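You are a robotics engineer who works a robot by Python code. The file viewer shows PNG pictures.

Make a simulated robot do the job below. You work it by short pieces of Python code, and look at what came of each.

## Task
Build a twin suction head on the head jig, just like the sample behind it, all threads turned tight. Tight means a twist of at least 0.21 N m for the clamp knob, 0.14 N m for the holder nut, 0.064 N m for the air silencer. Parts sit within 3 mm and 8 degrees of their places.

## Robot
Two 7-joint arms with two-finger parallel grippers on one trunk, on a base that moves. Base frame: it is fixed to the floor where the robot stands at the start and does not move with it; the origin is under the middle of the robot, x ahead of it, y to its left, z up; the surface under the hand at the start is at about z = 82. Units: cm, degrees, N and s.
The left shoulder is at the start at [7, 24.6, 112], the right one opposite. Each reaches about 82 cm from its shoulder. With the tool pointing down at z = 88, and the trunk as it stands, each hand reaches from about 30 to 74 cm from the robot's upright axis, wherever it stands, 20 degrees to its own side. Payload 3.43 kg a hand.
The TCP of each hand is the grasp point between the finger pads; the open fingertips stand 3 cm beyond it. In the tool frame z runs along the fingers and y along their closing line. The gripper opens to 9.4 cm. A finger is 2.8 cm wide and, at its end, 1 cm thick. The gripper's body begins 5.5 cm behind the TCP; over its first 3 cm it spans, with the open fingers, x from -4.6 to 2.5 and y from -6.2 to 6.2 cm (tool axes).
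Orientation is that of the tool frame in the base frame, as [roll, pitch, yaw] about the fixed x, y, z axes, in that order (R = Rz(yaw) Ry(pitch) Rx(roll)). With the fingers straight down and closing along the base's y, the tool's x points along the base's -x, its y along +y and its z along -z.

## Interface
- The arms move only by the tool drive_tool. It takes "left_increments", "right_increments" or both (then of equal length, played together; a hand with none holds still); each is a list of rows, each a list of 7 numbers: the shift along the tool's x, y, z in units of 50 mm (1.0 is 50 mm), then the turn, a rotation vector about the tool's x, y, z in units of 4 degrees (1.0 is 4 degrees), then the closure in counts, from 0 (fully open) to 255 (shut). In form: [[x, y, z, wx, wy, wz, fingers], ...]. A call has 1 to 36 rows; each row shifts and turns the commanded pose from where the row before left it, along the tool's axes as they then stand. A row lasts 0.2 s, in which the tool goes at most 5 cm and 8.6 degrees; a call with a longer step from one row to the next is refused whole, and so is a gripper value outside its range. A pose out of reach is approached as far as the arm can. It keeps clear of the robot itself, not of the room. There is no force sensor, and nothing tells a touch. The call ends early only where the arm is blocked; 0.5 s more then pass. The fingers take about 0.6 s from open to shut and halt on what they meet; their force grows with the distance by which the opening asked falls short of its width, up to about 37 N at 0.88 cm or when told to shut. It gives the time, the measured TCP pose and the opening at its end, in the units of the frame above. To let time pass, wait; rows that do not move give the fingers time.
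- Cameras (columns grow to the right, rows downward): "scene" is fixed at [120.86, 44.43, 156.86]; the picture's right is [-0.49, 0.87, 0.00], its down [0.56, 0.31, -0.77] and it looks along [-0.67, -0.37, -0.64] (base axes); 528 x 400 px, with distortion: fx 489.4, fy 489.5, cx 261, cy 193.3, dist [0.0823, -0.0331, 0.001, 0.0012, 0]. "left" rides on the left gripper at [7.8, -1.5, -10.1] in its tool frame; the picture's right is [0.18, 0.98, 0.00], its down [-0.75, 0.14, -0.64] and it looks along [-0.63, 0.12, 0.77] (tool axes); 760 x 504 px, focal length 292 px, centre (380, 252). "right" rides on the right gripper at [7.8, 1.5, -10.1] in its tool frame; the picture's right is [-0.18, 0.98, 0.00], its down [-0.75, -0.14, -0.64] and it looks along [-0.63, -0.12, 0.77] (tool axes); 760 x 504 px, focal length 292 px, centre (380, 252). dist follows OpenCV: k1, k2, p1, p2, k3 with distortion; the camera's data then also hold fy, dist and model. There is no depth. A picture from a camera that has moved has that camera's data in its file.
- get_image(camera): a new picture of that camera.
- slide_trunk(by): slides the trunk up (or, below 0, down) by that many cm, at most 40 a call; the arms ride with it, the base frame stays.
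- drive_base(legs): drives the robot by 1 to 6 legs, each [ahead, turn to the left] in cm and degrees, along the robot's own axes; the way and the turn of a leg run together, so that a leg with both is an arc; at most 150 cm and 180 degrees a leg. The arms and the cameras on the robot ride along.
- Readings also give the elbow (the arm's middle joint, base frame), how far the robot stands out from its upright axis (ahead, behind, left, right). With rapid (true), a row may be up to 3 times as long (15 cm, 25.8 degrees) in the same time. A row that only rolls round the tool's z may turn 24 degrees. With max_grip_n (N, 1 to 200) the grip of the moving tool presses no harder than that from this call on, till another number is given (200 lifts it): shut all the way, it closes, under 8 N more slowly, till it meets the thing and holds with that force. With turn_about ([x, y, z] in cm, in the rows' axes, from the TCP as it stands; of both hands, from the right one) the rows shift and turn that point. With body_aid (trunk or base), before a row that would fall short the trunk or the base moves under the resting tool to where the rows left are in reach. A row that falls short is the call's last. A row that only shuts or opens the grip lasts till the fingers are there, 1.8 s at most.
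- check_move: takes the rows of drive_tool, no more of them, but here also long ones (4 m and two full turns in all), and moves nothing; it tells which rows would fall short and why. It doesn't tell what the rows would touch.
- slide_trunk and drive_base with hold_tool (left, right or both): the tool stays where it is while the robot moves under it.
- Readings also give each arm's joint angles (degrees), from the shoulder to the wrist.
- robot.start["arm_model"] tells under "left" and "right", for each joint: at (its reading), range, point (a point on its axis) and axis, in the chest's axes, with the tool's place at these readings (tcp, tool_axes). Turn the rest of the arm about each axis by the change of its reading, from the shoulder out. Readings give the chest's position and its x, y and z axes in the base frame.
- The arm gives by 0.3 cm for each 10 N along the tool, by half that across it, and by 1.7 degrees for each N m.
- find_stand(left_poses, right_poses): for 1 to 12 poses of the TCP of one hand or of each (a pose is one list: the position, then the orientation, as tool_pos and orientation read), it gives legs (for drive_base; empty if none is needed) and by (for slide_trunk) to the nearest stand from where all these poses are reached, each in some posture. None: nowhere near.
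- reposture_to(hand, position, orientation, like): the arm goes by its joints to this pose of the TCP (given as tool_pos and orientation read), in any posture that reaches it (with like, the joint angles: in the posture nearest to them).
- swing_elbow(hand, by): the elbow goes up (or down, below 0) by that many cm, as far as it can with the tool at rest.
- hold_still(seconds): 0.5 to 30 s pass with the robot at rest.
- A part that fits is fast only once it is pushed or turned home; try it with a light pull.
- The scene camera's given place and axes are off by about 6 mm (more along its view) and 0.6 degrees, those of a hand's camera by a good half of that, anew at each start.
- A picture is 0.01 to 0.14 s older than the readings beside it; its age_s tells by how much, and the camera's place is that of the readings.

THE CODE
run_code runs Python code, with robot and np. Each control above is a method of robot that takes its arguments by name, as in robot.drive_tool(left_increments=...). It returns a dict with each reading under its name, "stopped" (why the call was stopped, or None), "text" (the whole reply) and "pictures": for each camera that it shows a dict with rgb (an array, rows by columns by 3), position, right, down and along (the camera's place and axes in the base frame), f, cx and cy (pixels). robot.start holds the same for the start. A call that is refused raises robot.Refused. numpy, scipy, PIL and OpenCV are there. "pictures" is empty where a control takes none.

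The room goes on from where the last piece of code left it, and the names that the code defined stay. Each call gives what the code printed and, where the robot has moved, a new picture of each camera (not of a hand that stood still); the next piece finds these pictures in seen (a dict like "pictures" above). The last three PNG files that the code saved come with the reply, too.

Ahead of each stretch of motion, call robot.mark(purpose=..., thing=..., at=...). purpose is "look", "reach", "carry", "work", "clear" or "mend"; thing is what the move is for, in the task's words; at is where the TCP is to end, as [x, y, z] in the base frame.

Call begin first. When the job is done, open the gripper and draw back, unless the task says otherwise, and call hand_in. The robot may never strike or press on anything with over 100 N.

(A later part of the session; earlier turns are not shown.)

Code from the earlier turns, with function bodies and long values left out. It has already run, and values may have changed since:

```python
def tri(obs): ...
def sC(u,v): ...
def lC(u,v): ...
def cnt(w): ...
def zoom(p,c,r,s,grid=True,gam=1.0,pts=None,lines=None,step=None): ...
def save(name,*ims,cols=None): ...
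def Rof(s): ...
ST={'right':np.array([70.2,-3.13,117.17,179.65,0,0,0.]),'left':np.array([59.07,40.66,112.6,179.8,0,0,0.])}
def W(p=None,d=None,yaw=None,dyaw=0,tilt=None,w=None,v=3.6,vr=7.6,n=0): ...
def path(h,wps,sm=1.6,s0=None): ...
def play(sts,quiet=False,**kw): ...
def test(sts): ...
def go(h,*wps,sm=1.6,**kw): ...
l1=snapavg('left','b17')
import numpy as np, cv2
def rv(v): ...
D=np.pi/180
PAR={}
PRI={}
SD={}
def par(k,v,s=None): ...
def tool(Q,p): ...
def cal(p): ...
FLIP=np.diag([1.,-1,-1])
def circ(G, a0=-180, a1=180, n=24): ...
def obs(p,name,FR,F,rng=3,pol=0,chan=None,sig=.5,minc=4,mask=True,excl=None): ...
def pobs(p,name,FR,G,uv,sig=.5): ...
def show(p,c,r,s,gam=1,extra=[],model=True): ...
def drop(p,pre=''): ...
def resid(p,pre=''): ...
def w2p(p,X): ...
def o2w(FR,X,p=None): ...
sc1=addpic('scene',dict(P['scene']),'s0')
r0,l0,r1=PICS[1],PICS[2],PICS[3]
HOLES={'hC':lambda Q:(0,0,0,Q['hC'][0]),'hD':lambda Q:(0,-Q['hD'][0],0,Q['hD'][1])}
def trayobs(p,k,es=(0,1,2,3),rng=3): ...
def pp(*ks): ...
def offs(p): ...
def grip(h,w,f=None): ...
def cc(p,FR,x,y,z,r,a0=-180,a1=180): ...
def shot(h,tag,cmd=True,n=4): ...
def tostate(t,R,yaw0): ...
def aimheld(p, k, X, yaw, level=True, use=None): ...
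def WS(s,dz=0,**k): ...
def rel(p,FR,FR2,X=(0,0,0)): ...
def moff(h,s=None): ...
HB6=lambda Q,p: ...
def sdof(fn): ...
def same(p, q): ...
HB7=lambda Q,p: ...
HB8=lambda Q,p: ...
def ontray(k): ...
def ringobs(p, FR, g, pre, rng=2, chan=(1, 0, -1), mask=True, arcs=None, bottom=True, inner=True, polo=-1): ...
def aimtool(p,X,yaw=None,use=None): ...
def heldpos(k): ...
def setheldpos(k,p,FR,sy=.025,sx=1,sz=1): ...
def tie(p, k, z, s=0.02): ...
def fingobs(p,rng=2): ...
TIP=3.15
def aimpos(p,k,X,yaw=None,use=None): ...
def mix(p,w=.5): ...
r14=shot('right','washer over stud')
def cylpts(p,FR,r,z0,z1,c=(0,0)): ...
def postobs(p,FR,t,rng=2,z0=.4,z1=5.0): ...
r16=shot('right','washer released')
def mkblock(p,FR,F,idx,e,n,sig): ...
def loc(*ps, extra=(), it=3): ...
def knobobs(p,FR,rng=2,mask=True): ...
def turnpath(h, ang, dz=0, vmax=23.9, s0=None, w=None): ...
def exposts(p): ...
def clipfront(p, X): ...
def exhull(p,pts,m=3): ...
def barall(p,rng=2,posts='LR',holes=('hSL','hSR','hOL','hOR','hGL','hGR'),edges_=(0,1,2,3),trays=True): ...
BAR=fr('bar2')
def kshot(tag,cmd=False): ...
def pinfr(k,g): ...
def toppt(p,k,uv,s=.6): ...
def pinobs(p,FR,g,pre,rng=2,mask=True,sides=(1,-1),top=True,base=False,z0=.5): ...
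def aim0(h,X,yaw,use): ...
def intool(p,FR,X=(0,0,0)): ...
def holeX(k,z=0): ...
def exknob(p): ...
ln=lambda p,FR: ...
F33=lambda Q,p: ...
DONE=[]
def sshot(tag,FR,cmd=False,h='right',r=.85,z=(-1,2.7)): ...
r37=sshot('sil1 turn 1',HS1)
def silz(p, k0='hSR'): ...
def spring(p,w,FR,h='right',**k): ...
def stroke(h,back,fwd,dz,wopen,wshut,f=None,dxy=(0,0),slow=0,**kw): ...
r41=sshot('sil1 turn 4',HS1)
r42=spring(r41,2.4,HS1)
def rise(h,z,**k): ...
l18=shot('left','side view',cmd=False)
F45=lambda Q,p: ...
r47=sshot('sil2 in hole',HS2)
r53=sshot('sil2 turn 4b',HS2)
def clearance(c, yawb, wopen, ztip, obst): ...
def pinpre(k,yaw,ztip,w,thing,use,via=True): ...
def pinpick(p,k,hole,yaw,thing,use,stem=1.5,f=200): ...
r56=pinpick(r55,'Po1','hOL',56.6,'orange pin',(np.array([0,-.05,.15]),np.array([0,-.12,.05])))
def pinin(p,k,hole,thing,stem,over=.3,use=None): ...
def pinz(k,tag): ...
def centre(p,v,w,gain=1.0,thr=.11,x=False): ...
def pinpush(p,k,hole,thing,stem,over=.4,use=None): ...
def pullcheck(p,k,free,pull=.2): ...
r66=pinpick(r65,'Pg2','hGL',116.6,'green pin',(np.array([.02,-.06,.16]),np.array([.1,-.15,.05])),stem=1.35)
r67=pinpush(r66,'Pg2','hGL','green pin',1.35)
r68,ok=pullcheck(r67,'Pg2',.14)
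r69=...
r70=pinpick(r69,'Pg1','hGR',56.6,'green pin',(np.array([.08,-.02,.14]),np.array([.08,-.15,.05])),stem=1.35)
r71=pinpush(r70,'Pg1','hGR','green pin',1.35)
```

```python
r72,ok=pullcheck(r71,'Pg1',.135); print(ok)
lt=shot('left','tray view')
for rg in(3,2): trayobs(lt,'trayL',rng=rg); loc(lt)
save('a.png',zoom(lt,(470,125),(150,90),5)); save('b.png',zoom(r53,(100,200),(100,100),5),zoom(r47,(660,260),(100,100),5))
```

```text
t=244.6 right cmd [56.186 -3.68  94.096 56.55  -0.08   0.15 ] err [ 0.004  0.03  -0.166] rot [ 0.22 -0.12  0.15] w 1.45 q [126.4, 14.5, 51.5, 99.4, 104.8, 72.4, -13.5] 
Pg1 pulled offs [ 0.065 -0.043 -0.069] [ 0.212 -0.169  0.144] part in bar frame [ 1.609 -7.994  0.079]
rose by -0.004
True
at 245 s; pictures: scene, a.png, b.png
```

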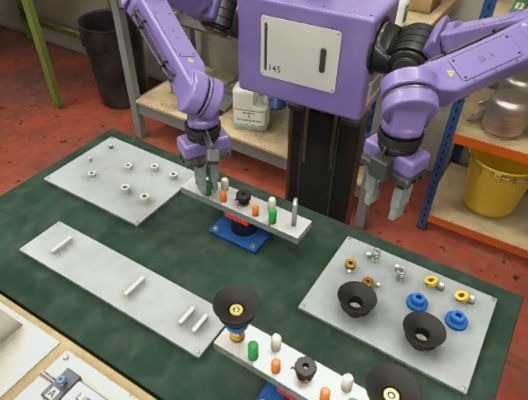

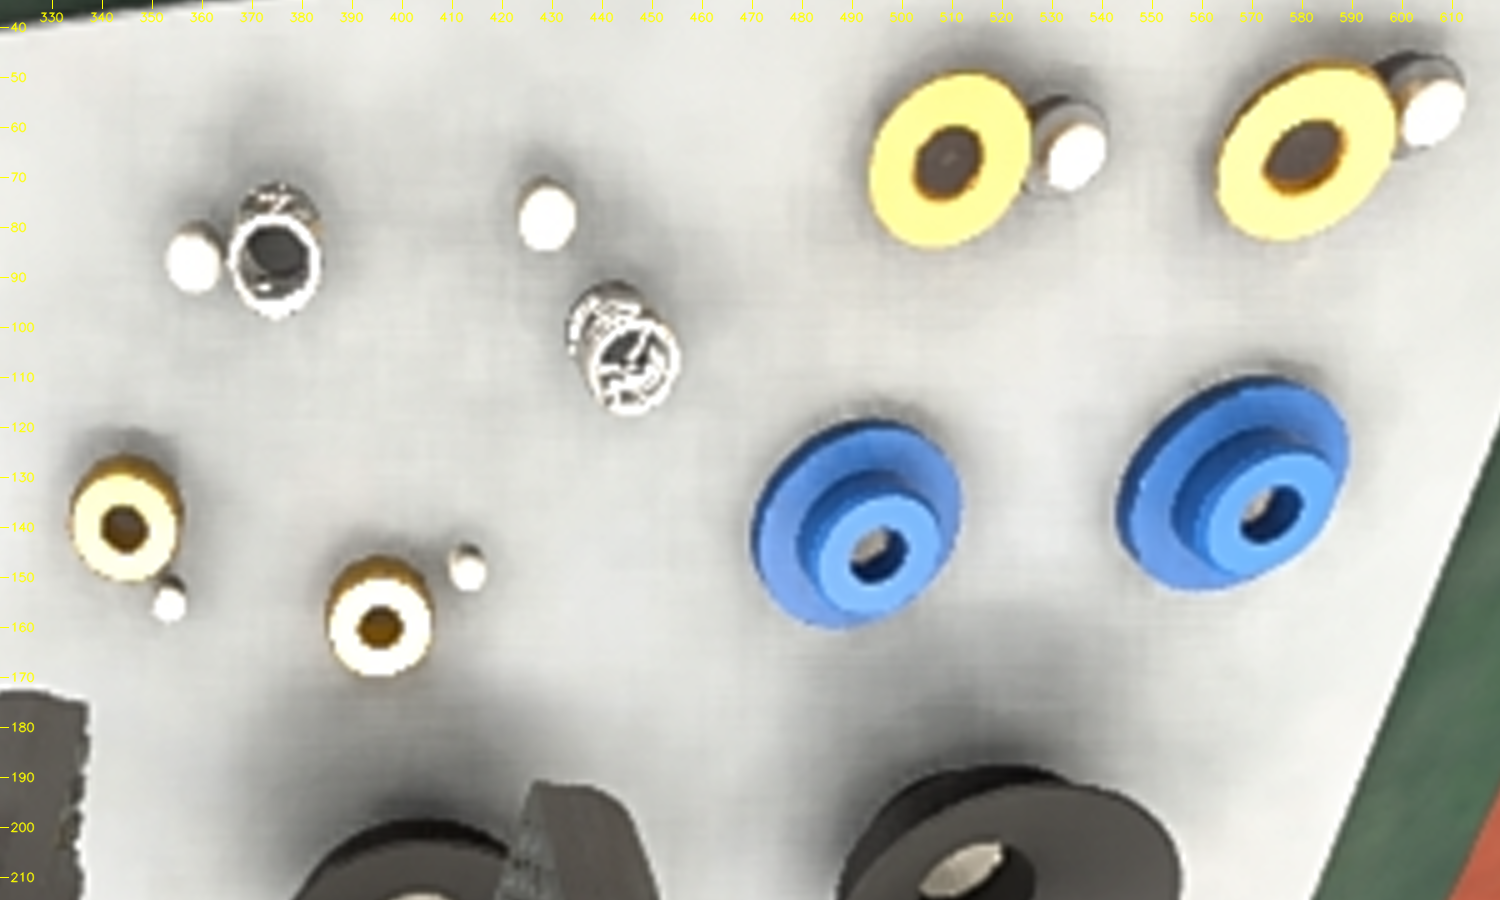

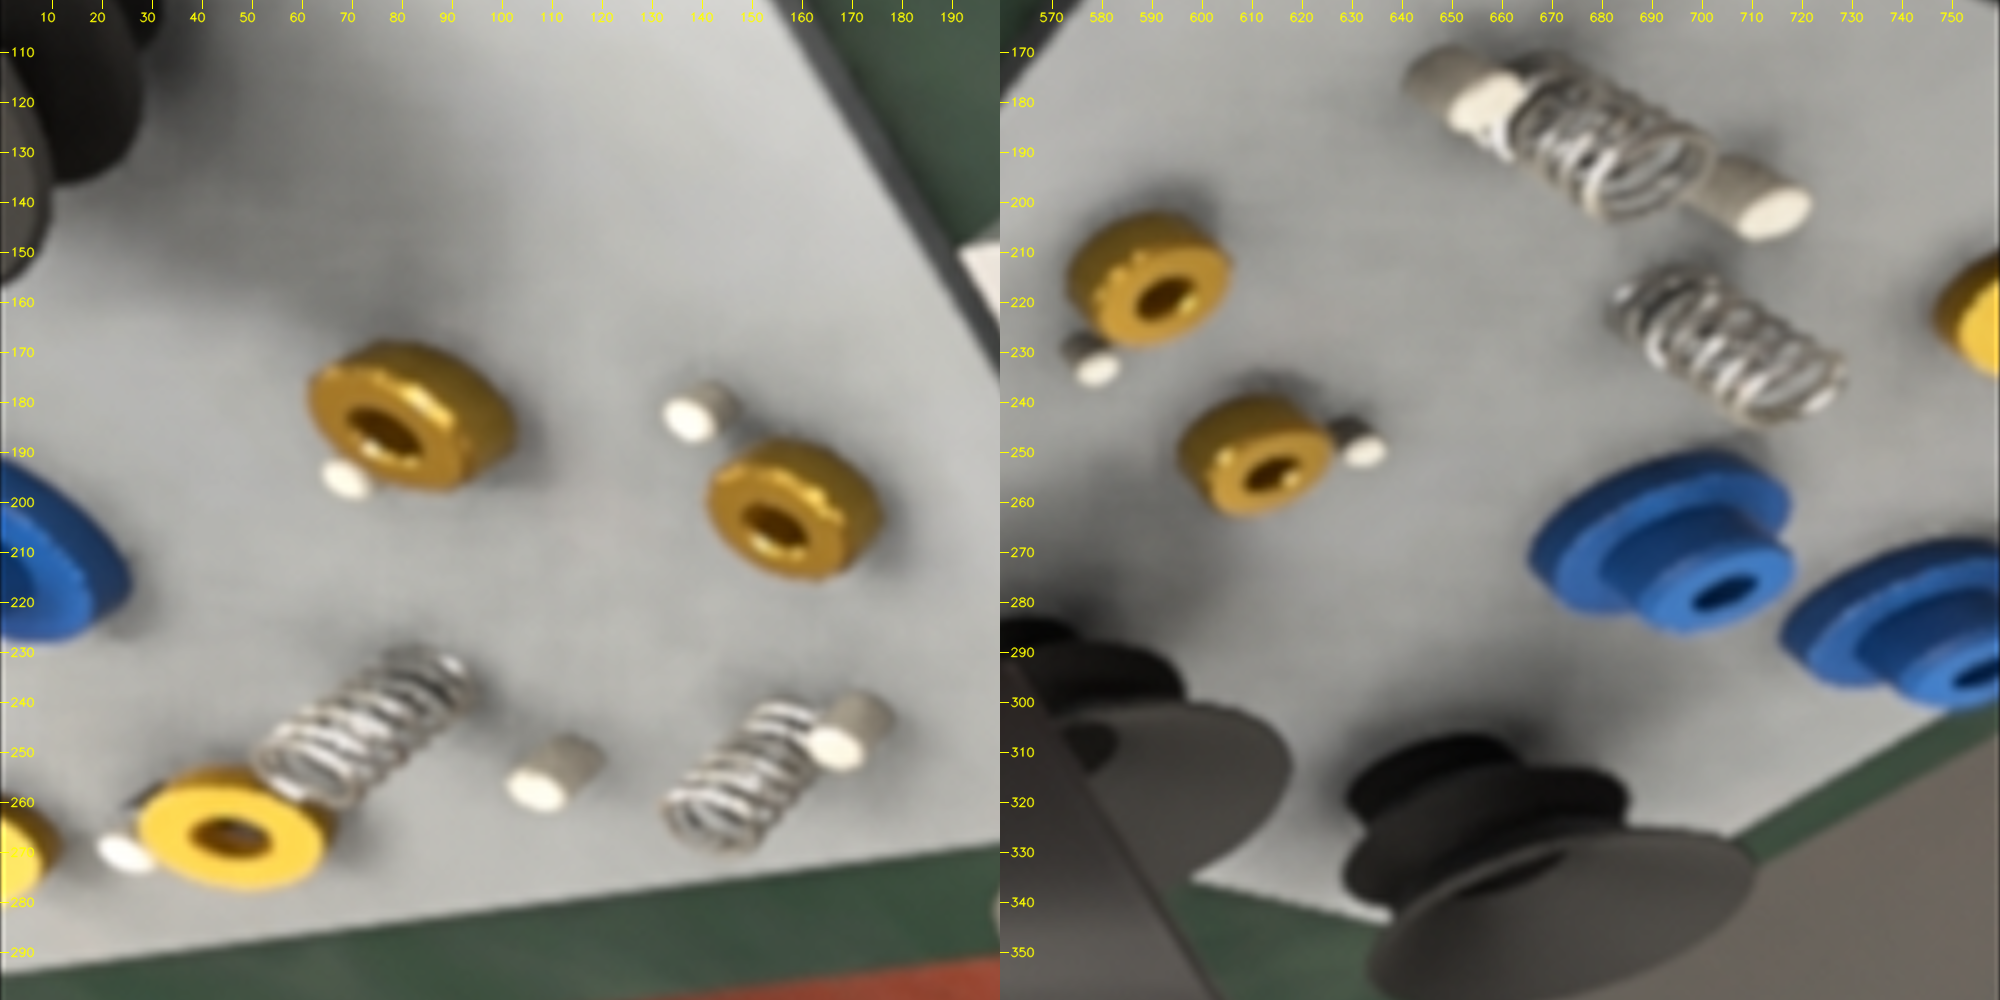

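```python
def TR(*o):
    X,r=tri([(cal(p),uv) for p,uv in o]); return X,np.abs(np.array(r)).max()
pts={'seat1':[(lt,(509.3,67)),(l1,(419.3,8.5)),(l0,lC(728,378)),(r53,(46,266.7))],
'seat2':[(lt,(580.3,65.5)),(l1,(469,31.5)),(l0,lC(917,443)),(sc1,sC(857,375))],
'pegs1':[(lt,(535,66)),(l1,(437.7,15.7)),(l0,lC(795,398)),(r53,(24,270.5))],
'pegs2':[(lt,(606.3,56.7)),(l1,(486.7,31.7)),(l0,lC(981,443))],
'spr1':[(lt,(374.3,87.5)),(l0,lC(311,306)),(r53,(142,264)),(r47,(692,193.5))],
'spr2':[(lt,(446.3,107.5)),(l0,lC(521,433)),(r53,(61,254.5)),(r47,(719,237)),(l1,(363.7,19))],
'pegp1':[(lt,(358,87)),(r53,(166.5,248.5)),(r47,(657,180))],
'pegp2':[(lt,(429,78.3)),(r53,(107,257.5)),(r47,(715,202))],
'nut1':[(lt,(344.3,140.3)),(l1,(273,18.3)),(r53,(154.3,204.7)),(r47,(593,219.3))],
'nut2':[(lt,(395.5,160)),(l1,(315.8,58.5)),(r53,(77,186.3)),(r47,(614,254))],
'pegn1':[(lt,(353.3,155.7)),(l1,(278.5,39.5)),(r53,(137.3,183.3)),(r47,(579,233.3))],
'pegn2':[(lt,(413.3,149)),(l1,(333.3,55.3)),(r53,(68.7,195.3)),(r47,(632.3,249.7))],
'blue1':[(lt,(495.3,145.3)),(l1,(398,75.5)),(l0,lC(658,576)),(r47,(704.3,278))],
'blue2':[(lt,(574,137.3)),(l1,(456,91.7)),(l0,lC(880,624)),(r47,(757,294))]}
LW={}
for k,o in pts.items():
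    X,r=TR(*o); LW[k]=X; print(k,X,round(X[2]-PAR['tz'][0],2),r)
par('Ge',[1.25,.56,.7],[.1,.05,.2])
def topfr(k): return lambda Q,p:(Q[k][:3],rv(np.r_[Q[k][3:5],0]*D))
def seatobs(p,FR,rng=2,mask=True,arc=(-180,180),pre='se',bottom=False):
    obs(p,pre+'O',FR,circ(lambda Q:(0,0,0,Q['Ge'][0]),*arc,28),rng,pol=-1,chan=(1,1,-1),mask=mask)
    obs(p,pre+'I',FR,circ(lambda Q:(0,0,0,Q['Ge'][1]),n=18),rng,pol=1,chan=(0,1,0),mask=mask)
    if bottom: obs(p,pre+'B',FR,circ(lambda Q:(0,0,-Q['Ge'][2],Q['Ge'][0]),-45,45,10),rng,pol=-1,chan=(1,0,-1),mask=mask,sig=.7)
for i in(1,2):
    d=LW['pegs%d'%i]-LW['seat%d'%i]; d=d[:2]/np.linalg.norm(d[:2]); par('Pe%d'%i,np.r_[LW['seat%d'%i],18*d[1],-18*d[0]])
for rg in(3,2,2):
    for i in(1,2):
        for p in[lt,l1,l0]+([r53] if i==1 else []): seatobs(p,topfr('Pe%d'%i),rg,pre='se%d'%i)
    loc(extra=['Pe1','Pe2','Ge'])
pp('Pe1','Pe2','Ge')
ims=[]
for p,i in((lt,1),(lt,2),(l0,1),(r53,1),(sc1,1),(sc1,2)):
    FR=topfr('Pe%d'%i); R_=12 if p is sc1 else 18 if p is l0 else 30
    ims.append(show(p,w2p(p,PAR['Pe%d'%i][:3]),R_,270//R_,extra=[cc(p,FR,0,0,-.7,PAR['Ge'][0],-90,90),cc(p,FR,0,0,0,PAR['Ge'][0])]))
save('a.png',*ims,cols=3)
```

```text
seat1 [50.817 43.317 83.77 ] 1.14 0.5
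seat2 [51.682 48.998 83.805] 1.18 0.4
pegs1 [51.016 45.281 84.022] 1.39 0.9
pegs2 [51.374 50.852 83.778] 1.15 0.7
spr1 [50.109 32.222 85.427] 2.8 1.8
spr2 [52.606 37.905 85.443] 2.81 0.9
pegp1 [50.172 30.761 83.8  ] 1.17 0.7
pegp2 [50.509 36.761 83.824] 1.19 0.3
nut1 [54.341 28.546 83.88 ] 1.25 0.4
nut2 [57.049 33.075 83.879] 1.25 0.5
pegn1 [56.109 28.936 83.398] 0.77 0.4
pegn2 [56.445 34.928 83.409] 0.78 0.5
blue1 [56.865 42.41  84.688] 2.06 0.4
blue2 [57.238 49.358 84.757] 2.13 0.5
Pe1 [50.804 43.286 83.852 19.76  -2.196] +- [0.005 0.007 0.01  0.623 1.054]
Pe2 [51.672 48.978 83.903 19.645  1.614] +- [0.007 0.013 0.028 1.599 0.658]
Ge [1.201 0.545 0.7  ] +- [0.004 0.004 0.2  ]
at 245 s; pictures: a.png
```

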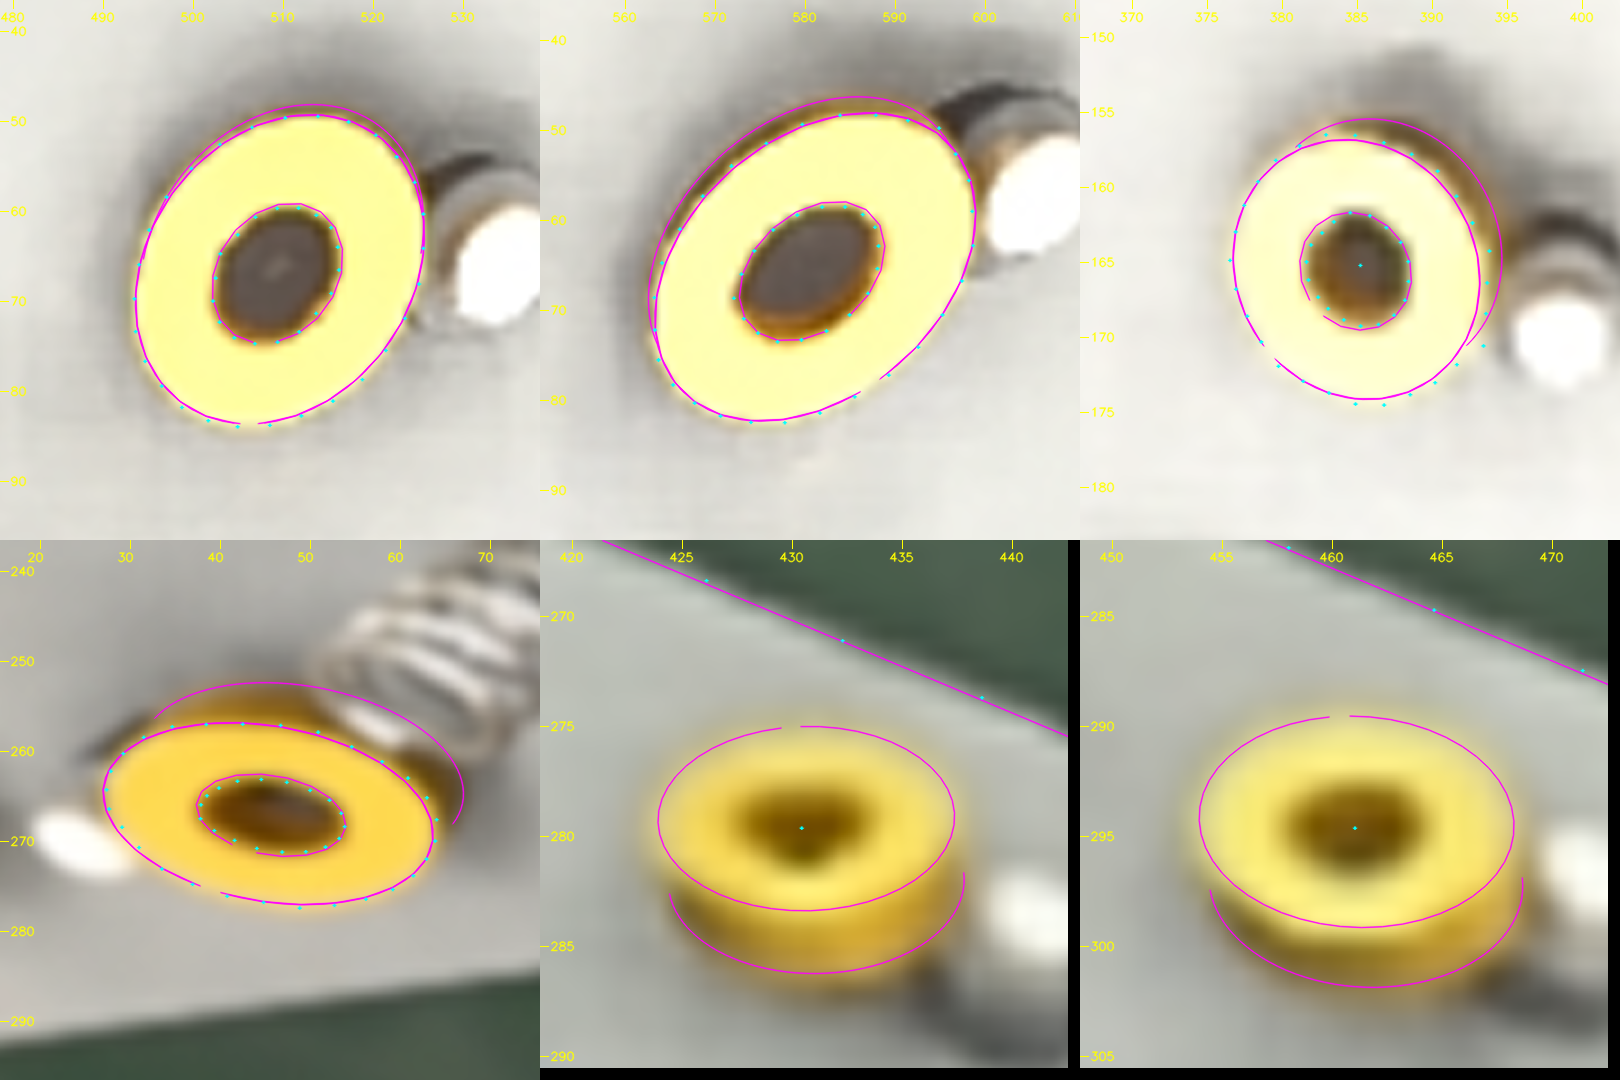

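```python
PAR['Ge'][2]=0.8; PRI['Ge'][0][2]=0.8; PRI['Ge'][1][2]=.05
par('post',[6.8,.33,5.4,.4],[.3,.1,.4,.05])  # top z, top face r, shoulder z, thread r
def posttop(p,t,rng=2,arc=(-180,180)):
    s=1 if t=='L' else -1
    obs(p,'ptop'+t,BAR,circ(lambda Q:(0,s*12,Q['post'][0],Q['post'][1]),*arc,16),rng,pol=-1,sig=.6,mask=False)
for p,t,uv in((r66,'L',(378.3,166)),(r67,'L',(379.3,190)),(r37,'R',(226,186)),(r56,'L',(173.5,143)),(r41,'R',(531,178))): pobs(p,'tmp',BAR,lambda Q,t=t:(0,12 if t=='L' else -12,Q['post'][0]),uv,1)
loc(extra=['post'])
for p,t in((r66,'L'),(r67,'L'),(r37,'R'),(r56,'L'),(r42,'R'),(r16,'R'),(r14,'L')): drop(p,'tmp'); posttop(p,t,3)
drop(r41,'tmp'); loc(extra=['post']); pp('post')
ims=[]
for p,s in((r37,-1),(r56,1),(r42,-1),(r16,-1),(r14,1),(l18,1)):
    ims.append(show(p,w2p(p,o2w(BAR,[0,12*s,6])),34,8,extra=[cc(p,BAR,0,12*s,5.4,.5),cc(p,BAR,0,12*s,PAR['post'][0],PAR['post'][1]),cc(p,BAR,0,12*s,6.6,.4)],model=False))
save('a.png',*ims,cols=3)
def seatgrasp(k,depth=.6):
    v=PAR[k]; n=rv(np.r_[v[3:5],0]*D)[:,2]; az=np.degrees(np.arctan2(-n[1],-n[0])); return v[:3]+(TIP-depth)*n,n,az,v[3:5]
X,n,az,tl=seatgrasp('Pe1'); print(X,n,az)
OL_=(np.array([.08,.04,.04]),np.array([-.1,0,-.1]))
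pl=path('left',[W(p=X+9*n-OL_[0],yaw=az+8,tilt=tl*.9,w=3.6),W(p=X+3.2*n-OL_[0],yaw=az,tilt=tl,v=2.2),W(p=X+2.2*n-OL_[0],v=.8)])
s0=ST['right'].copy(); s0[6]=cnt(2.25)
pr=path('right',[rise('right',101.5,v=3),W(p=[53,-30,104],yaw=-35)],s0=s0)
print(len(pl),len(pr),test({'left':pl,'right':pr}))
```

```text
post [6.756 0.294 5.4   0.4  ] +- [0.004 0.002 0.4   0.05 ]
[50.708 42.424 86.25 ] [-0.038 -0.338  0.94 ] 83.65787666511449
15 17 every row is in reach
at 245 s; pictures: scene, a.png
```

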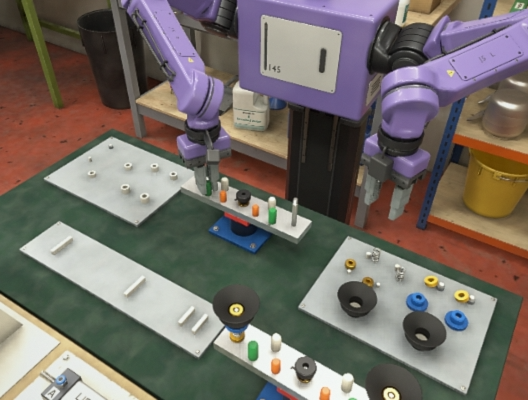

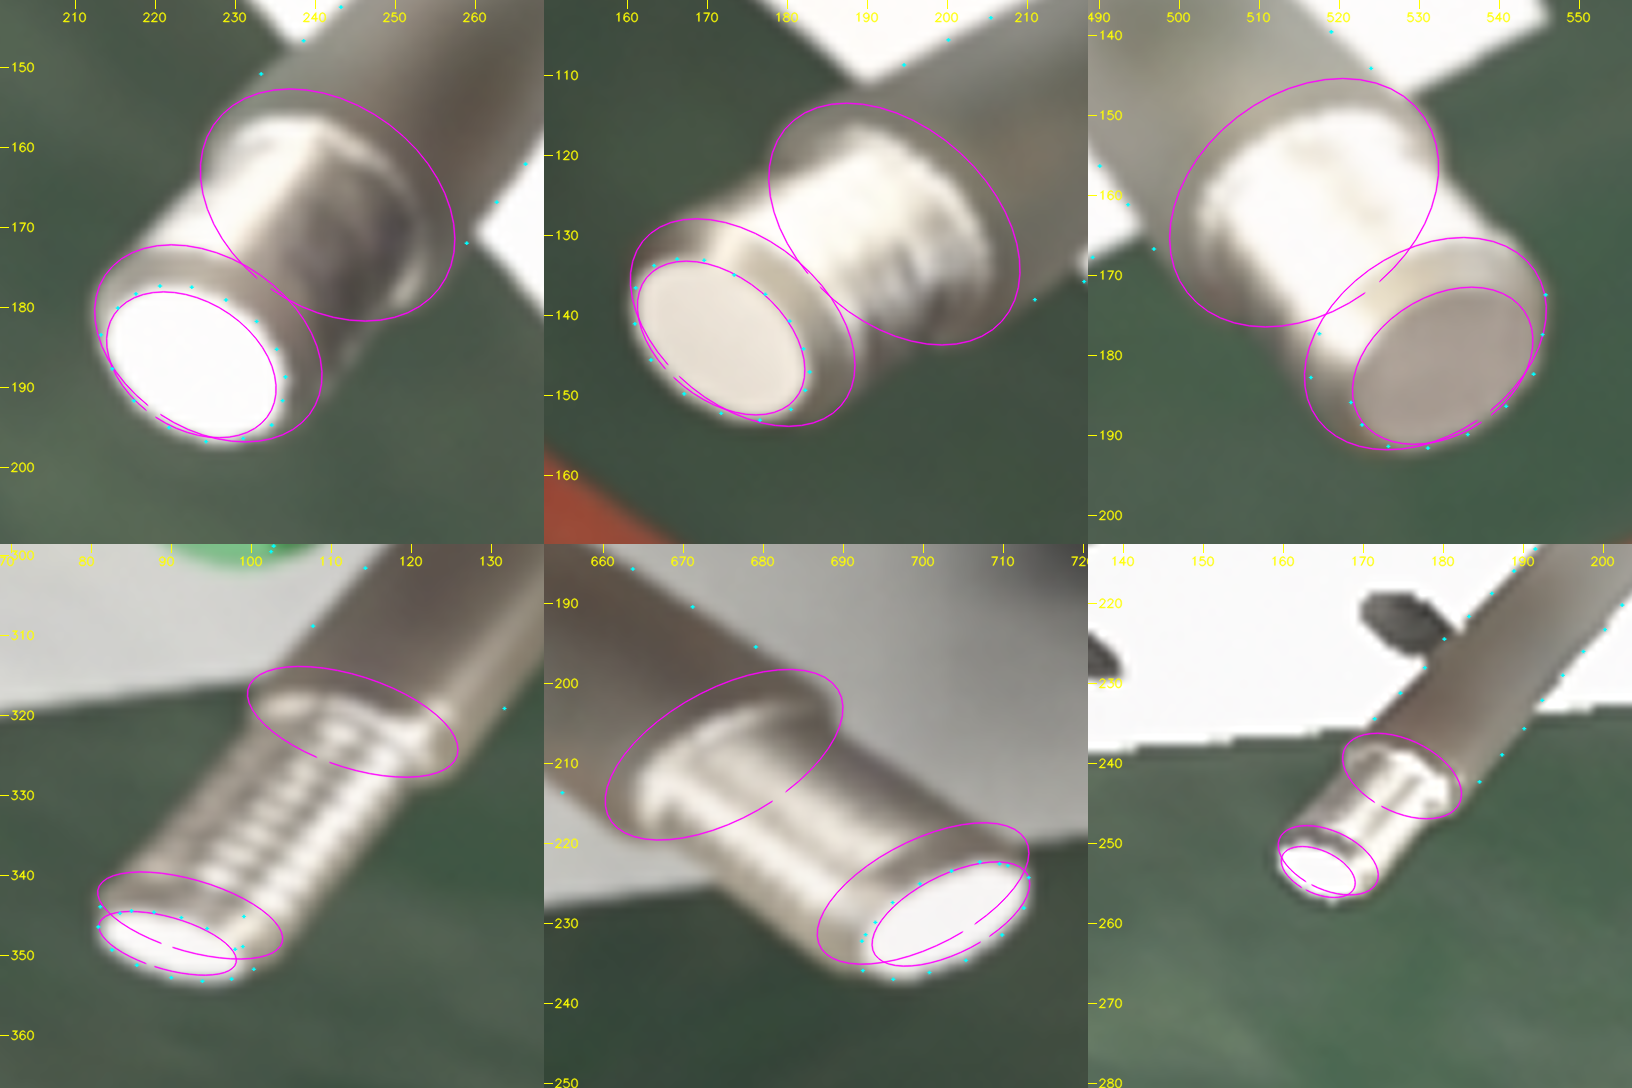

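```python
PAR['post'][2]=5.55; PRI['post'][0][2]=5.55
robot.mark(purpose='clear',thing='green pin',at=[53,-30,104])
grip('right',2.25); DONE.append(('hGR',.82,3.35))
robot.mark(purpose='reach',thing='spring seat',at=list(X))
play({'left':pl,'right':pr})
m1=shot('left','seat1 hover')
for rg in(4,2): trayobs(m1,'trayL',rng=rg); loc(m1)
for rg in(3,2):
    for i in(1,2): seatobs(m1,topfr('Pe%d'%i),rg,pre='se%d'%i,bottom=i==1,mask=False)
    loc(m1,extra=['Pe1','Pe2','Ge'])
pp('Pe1','Pe2','Ge'); print(offs(m1),intool(m1,topfr('Pe1')))
save('a.png',show(m1,(380,150),(100,90),6,model=False))
```

```text
t=245.3 right cmd [56.186 -3.68  94.096 56.55  -0.08   0.15 ] err [ 0.064 -0.11   0.174] rot [ 0.16 -0.21  0.05] w 2.24 q [126.5, 14.7, 51.5, 99.5, 104.8, 72.7, -13.7] 
t=250.1 left cmd [50.546 41.64  88.279 83.658 19.76  -2.196] err [ 0.024 -0.03  -0.039] rot [-0.07  0.1  -0.12] w 3.63 q [141.5, 79.6, 25.0, 122.4, -75.4, -102.5, -23.1] 
t=250.1 right cmd [ 53.   -30.   104.   -35.    -0.08   0.15] err [-0.11 -0.06  0.05] rot [-0.   -0.09  0.1 ] w 2.24 q [161.7, 52.7, 24.5, 115.1, 95.4, 92.6, 42.4] 
Pe1 [50.807 43.282 83.854 19.901 -2.471] +- [0.005 0.006 0.009 0.478 0.844]
Pe2 [51.675 48.987 83.887 20.258  2.015] +- [0.006 0.011 0.026 1.091 0.572]
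Ge [1.196 0.549 0.75 ] +- [0.003 0.003 0.03 ]
(array([0.009, 0.068, 0.001]), array([-0.041,  0.016, -0.085])) [-0.004  0.076  4.704]
at 250 s; pictures: scene, right, left, a.png
```

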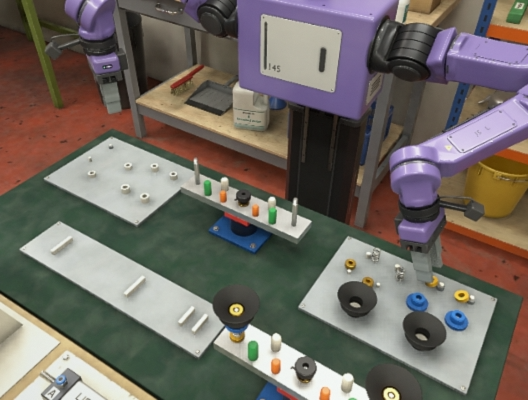

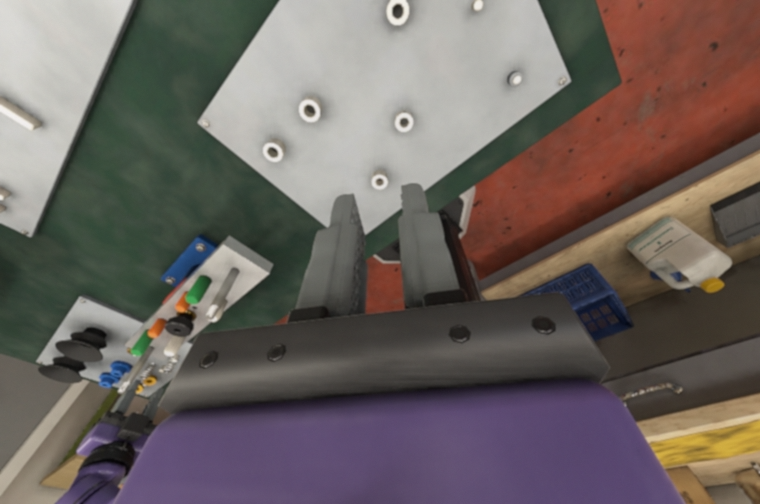

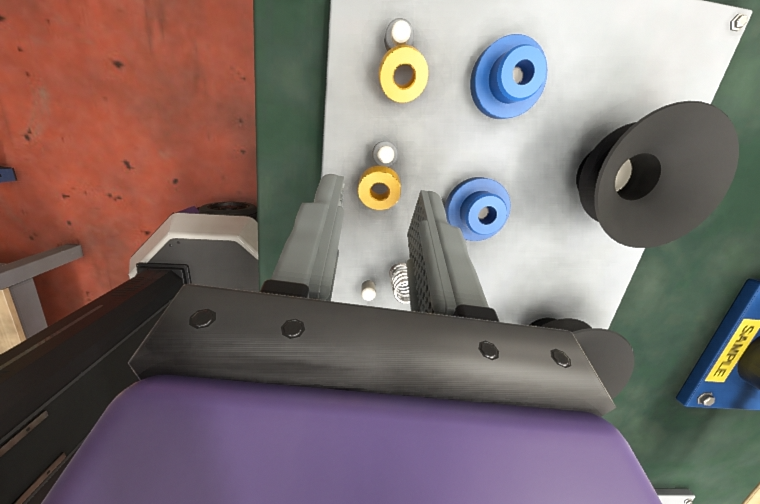

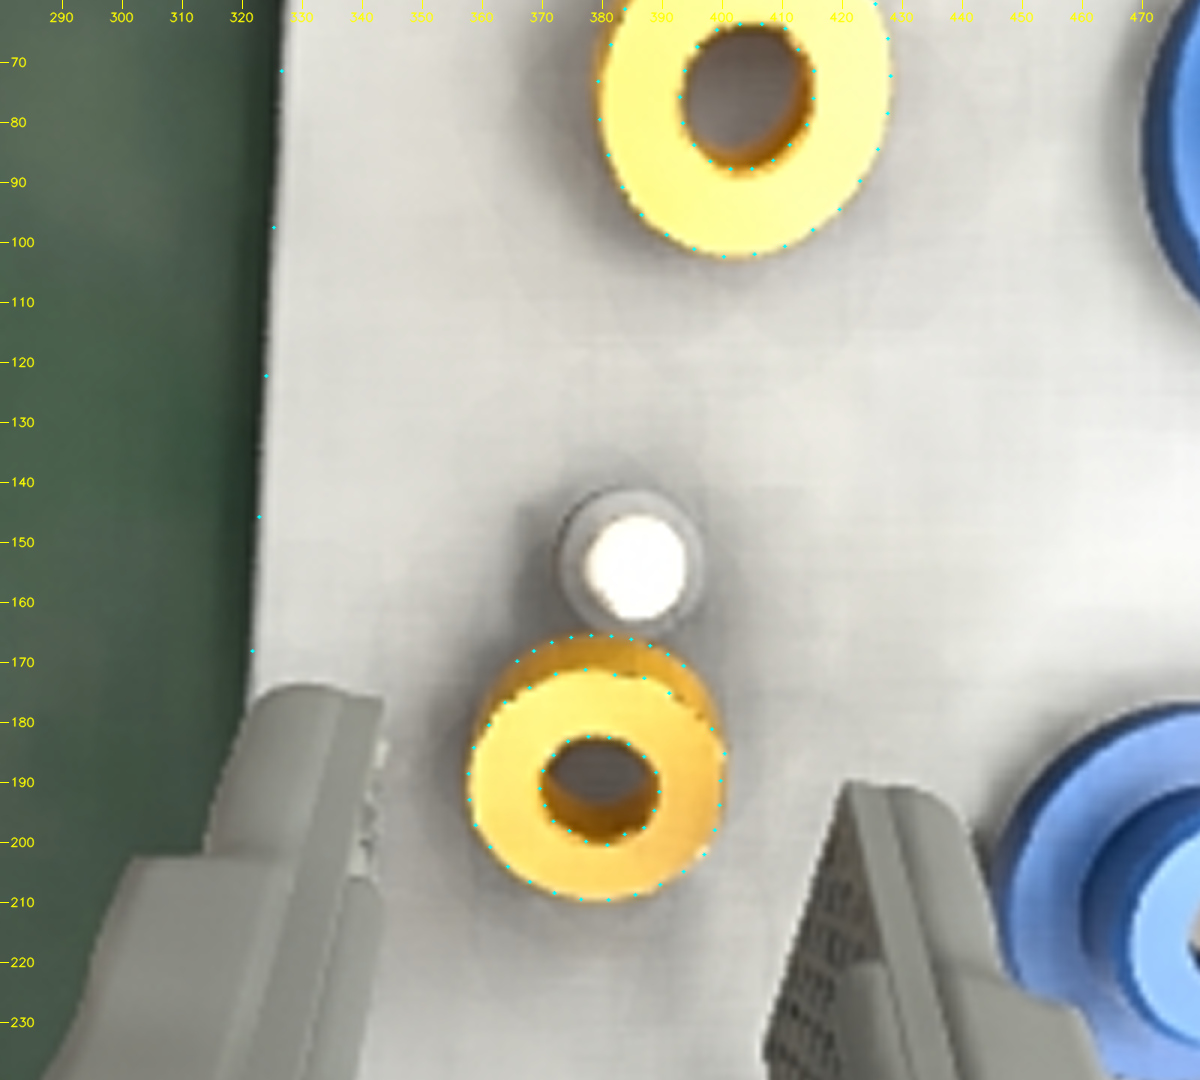

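```python
def tiltstate(X,az,tl,use):
    o,a=use; return tostate(np.array(X)-o,rv(-a*D)@Rof([0,0,0,az,tl[0],tl[1]]),az)
def held5(k):
    def f(Q,p):
        v=Q[k]; t,R=tool(Q,p); return t+R@v[:3],R@rv(np.r_[v[3:5],0]*D)@FLIP
    return f
def seatpick(p,i):
    k='Pe%d'%i; X,n,az,tl=seatgrasp(k,.62); s=tiltstate(X,az,tl,offs(p))
    go('left',WS(s,v=.9,w=3.3),sm=1.2); grip('left',1.5)
    q=shot('left','seat%d gripped'%i,cmd=False)
    for rg in(3,2): trayobs(q,'trayL',rng=rg); loc(q)
    v=intool(q,topfr(k)); print(offs(q),v); par('H'+k,np.r_[v[0],0,v[2],0,0],[.2,.03,.04,1.5,1.5]); H=held5('H'+k)
    for rg in(3,2): seatobs(q,H,rg,mask=False,arc=(135,225),bottom=True); obs(q,'seN',H,circ(lambda Q:(0,0,0,Q['Ge'][0]),-45,45,10),rg,pol=-1,mask=False,sig=.7); loc(q,extra=['H'+k])
    pp('H'+k); resid(q,'se'); save('a.png',show(q,(378,215),45,7)); return q
m2=seatpick(m1,1)
```

```text
t=251.4 left cmd [50.692 42.354 86.23  83.009 19.946 -2.457] err [ 0.038  0.006 -0.09 ] rot [-0.18  0.13  0.13] w 3.31 q [138.6, 79.2, 24.2, 120.7, -79.4, -97.8, -25.7] 
t=252.2 left cmd [50.692 42.354 86.23  83.009 19.946 -2.457] err [ 0.038  0.016 -0.14 ] rot [-0.18  0.13  0.13] w 2.25 q [138.5, 79.1, 24.2, 120.7, -79.4, -97.7, -25.7] 
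(array([ 0.06 ,  0.028, -0.067]), array([-0.19 ,  0.106,  0.083])) [ 0.061 -0.051  2.477]
HPe1 [-0.056 -0.012  2.484 -0.098  0.377] +- [0.022 0.009 0.035 0.828 0.565]
108 seat1 gripped {'seO': (0.3, 0.3, 28), 'seI': (-1.3, 1.0, 18), 'seB': (0.3, 0.2, 10), 'seN': (-0.1, 0.4, 10)}
at 252 s; pictures: scene, left, a.png
```

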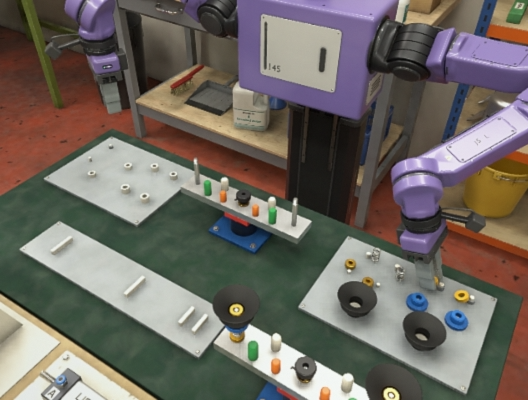

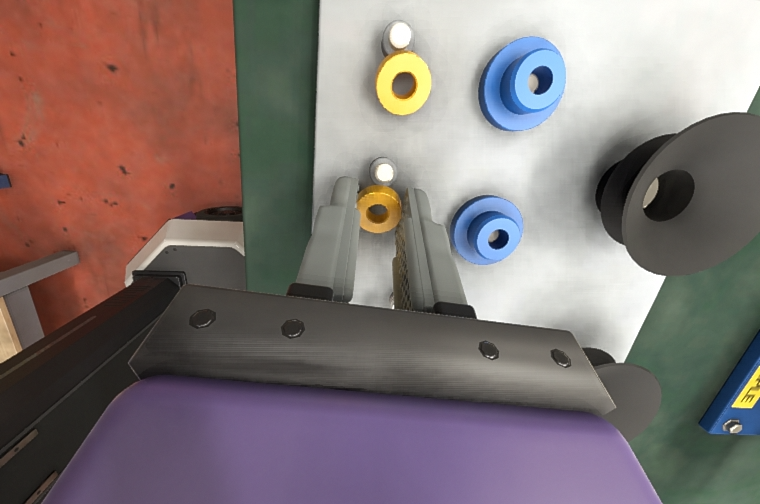

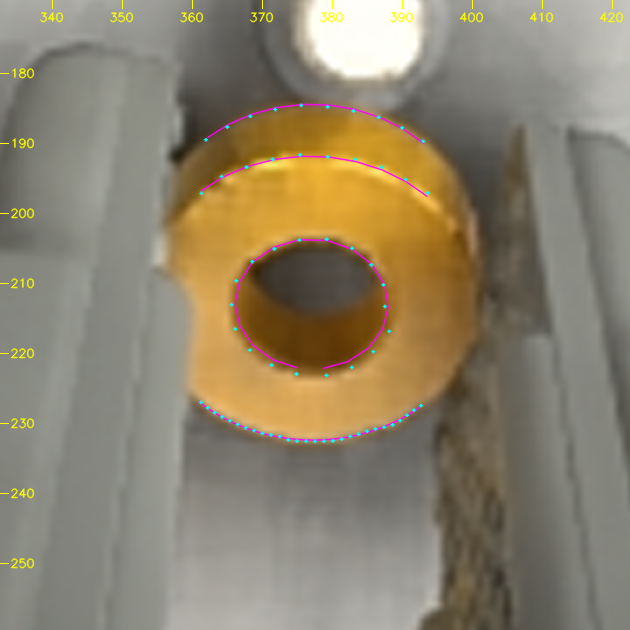

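```python
par('Gb',[1.8,.6,1.1,2.1,.45],[.2,.2,.1,.2,.1])  # flange r, flange h, boss r, height, bore r
for i in(1,2): par('Pb%d'%i,LW['blue%d'%i][:2])
def blueobs(p,FR,pre,rng=2,mask=True,far=True):
    obs(p,pre+'I',FR,circ(lambda Q:(0,0,Q['Gb'][3],Q['Gb'][4]),n=16),rng,pol=1,chan=(0,.3,1),mask=mask)
    obs(p,pre+'T',FR,circ(lambda Q:(0,0,Q['Gb'][3],Q['Gb'][2]),-80,80,14),rng,pol=-1,chan=(0,.5,1),mask=mask,sig=.6)
    obs(p,pre+'B',FR,circ(lambda Q:(0,0,0,Q['Gb'][0]),-60,60,14),rng,pol=-1,chan=(-1,0,1),mask=mask,sig=.6)
    obs(p,pre+'F',FR,circ(lambda Q:(0,0,Q['Gb'][1],Q['Gb'][0]),-60,60,14),min(rng,1.5),pol=-1,chan=(0,.5,1),mask=mask,sig=.7)
BV=[(lt,(1,2)),(l1,(1,2)),(r47,(1,)),(m1,(1,2))]
for rg in(3,2):
    for p,ii in BV:
        for i in ii: blueobs(p,ontray('Pb%d'%i),'bl%d'%i,rg,mask=not(p is m1))
    drop(m1,'bl1B'); drop(m1,'bl1F'); loc(extra=['Pb1','Pb2','Gb'])
for rg in(4,2):
    seatobs(m2,topfr('Pe2'),rg,pre='s2')
    for i in(1,2): blueobs(m2,ontray('Pb%d'%i),'bl%d'%i,rg)
    loc(m2)
loc(m1,m2,extra=['Pb1','Pb2','Gb','Pe1','Pe2','Ge']); pp('Pb1','Pb2','Gb','Ge')
v=intool(m2,topfr('Pe1')); print(offs(m2),v); PRI['HPe1'][0][:3]=[v[0],0,v[2]]; loc(m2,extra=['HPe1']); pp('HPe1'); resid(m2)
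save('a.png',show(m2,(500,160),(90,130),4),show(r47,(700,270),(45,65),8))
```

```text
Pb1 [56.861 42.428] +- [0.007 0.006]
Pb2 [57.276 49.408] +- [0.007 0.007]
Gb [1.83  0.751 1.081 2.094 0.527] +- [0.007 0.015 0.004 0.01  0.003]
Ge [1.196 0.551 0.742] +- [0.003 0.003 0.02 ]
(array([ 0.046,  0.142, -0.067]), array([-0.151,  0.062,  0.078])) [-0.044 -0.023  2.442]
HPe1 [-0.039 -0.015  2.454 -0.071  0.609] +- [0.022 0.009 0.035 0.828 0.561]
108 seat1 gripped {'camread': (0.1, 0.6, 6), 'trayL0': (-0.5, 0.1, 7), 'trayL2': (0.1, 0.2, 5), 'seO': (0.3, 0.3, 28), 'seI': (-1.1, 1.0, 18), 'seB': (0.3, 0.2, 10), 'seN': (-0.1, 0.4, 10), 's2O': (0.1, 1.0, 28), 's2I': (0.5, 0.7, 18), 'bl1I': (0.0, 0.3, 16), 'bl1T': (-0.0, 0.2, 14), 'bl1B': (0.4, 0.7, 6), 'bl1F': (-0.2, 0.4, 7), 'bl2I': (-0.1, 0.3, 16), 'bl2T': (0.1, 0.1, 14), 'bl2B': (-0.1, 1.0, 14), 'bl2F': (-0.1, 0.4, 14)}
at 252 s; pictures: a.png
```

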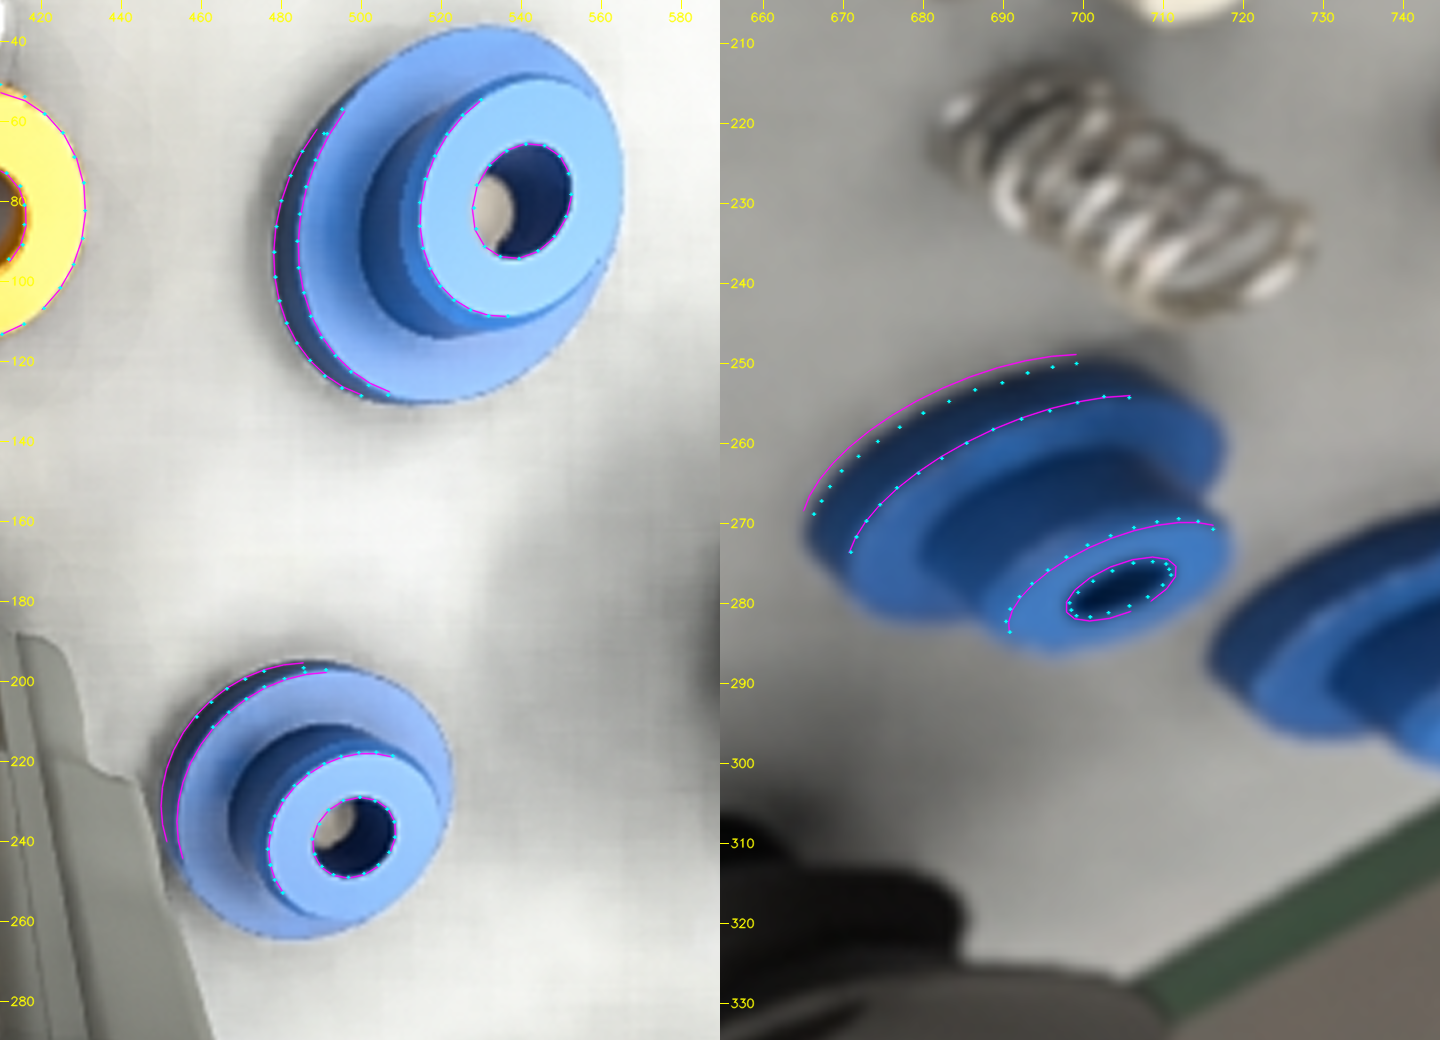

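```python
def postX(t,z): return o2w(BAR,[0,12 if t=='L' else -12,z])
OLJ=(np.array([.05,.05,.04]),np.array([-.08,.03,-.03]))
STACK={'L':[],'R':[]}   # (r,z0,z1) of what sits on each post
def pshot(tag,H,r,z,t,cmd=False,top=False):
    p=shot('left',tag,cmd=cmd); exhull(p,cylpts(p,H,r,*z)); exknob(p)
    for k,rr,hh in DONE: exhull(p,cylpts(p,BAR,rr,0,hh,HOLES[k](PAR)[:2]))
    for u,s in(('L',12),('R',-12)):
        for rr,z0,z1 in STACK[u]: exhull(p,cylpts(p,BAR,rr,z0,z1,(0,s)),2)
    for rg in(4,2):
        barall(p,rg,holes=()); keepx=p.pop('excl'); exhull(p,cylpts(p,H,r,*z))
        for u,s in(('L',12),('R',-12)):
            for rr,z0,z1 in STACK[u]: exhull(p,cylpts(p,BAR,rr,z0,z1,(0,s)),2)
        if 'Tk' in PAR: landmarks(p,rg)
        p['excl']=keepx; loc(p)
    o,a=offs(p); d=rel(p,H,BAR)[0]-[0,12 if t=='L' else -12,0]; print(tag,'offs',o,a,'part to post',d,'sd',SD['p%d'%p['id']][:3]); p['d']=d; return p
def carryL(q,key,t,zorg,yaw,first,thing,use=None,zt=101.7,zend=None):
    s=aimpos(q,key,postX(t,zorg),yaw,use=use or OLJ); c=ST['left']; zt=max(zt,s[2]+1.3)
    e=c[:3]+np.sum([w['d'] for w in first],0)
    m1=e+(s[:3]-e)*((23-e[1])/(s[1]-e[1])); m1[2]=zt
    pl=path('left',first+[W(p=m1,yaw=c[3]+(yaw-c[3])*.8,tilt=s[4:6]),WS(s,zt-s[2]),WS(s,v=.5)])
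    tt=test({'left':pl}); print(len(pl),tt); assert tt.startswith('every')
    robot.mark(purpose='carry',thing=thing,at=list(s[:3])); play({'left':pl})
n=seatgrasp('Pe1')[1]
carryL(m2,'HPe1','R',6.77+.3+.78,80,[W(d=1.5*n,v=1.3),W(d=[0,-1,3.5],v=3)],'spring seat')
HE=held5('HPe1'); m3=pshot('seat1 over post',HE,1.25,(-.8,0),'R',cmd=True); resid(m3)
save('a.png',show(m3,(378,205),45,7,extra=[cc(m3,HE,0,0,0,1.2),cc(m3,HE,0,0,0,.55),cc(m3,BAR,0,-12,6.76,.3)]))
```

```text
22 every row is in reach
t=257.0 left cmd [54.386 -7.612 99.996 80.03   0.08  -0.03 ] err [ 0.024 -0.118  0.114] rot [ 0.   -0.09 -0.13] w 2.25 q [126.3, -0.5, 62.1, 84.5, -24.4, -84.6, -6.7] 
seat1 over post offs [0.083 0.024 0.061] [ 0.05  -0.098 -0.034] part to post [ 0.04  -0.018  7.871] sd [0.01  0.032 0.027]
109 seat1 over post {'camread': (-0.1, 0.7, 6), 'cmd': (0.2, 0.7, 6), 'barPR1': (-0.3, 0.2, 10), 'barPR-1': (-0.2, 0.3, 10), 'barE0': (-0.0, 0.3, 10), 'barE2': (0.1, 0.2, 9), 'jigE0': (0.6, 0.0, 2), 'jigE2': (0.6, 0.1, 3), 'trayB0': (0.3, 0.2, 17), 'trayB2': (0.2, 0.0, 15), 'trayR1': (0.2, 0.2, 8)}
at 257 s; pictures: scene, left, a.png
```

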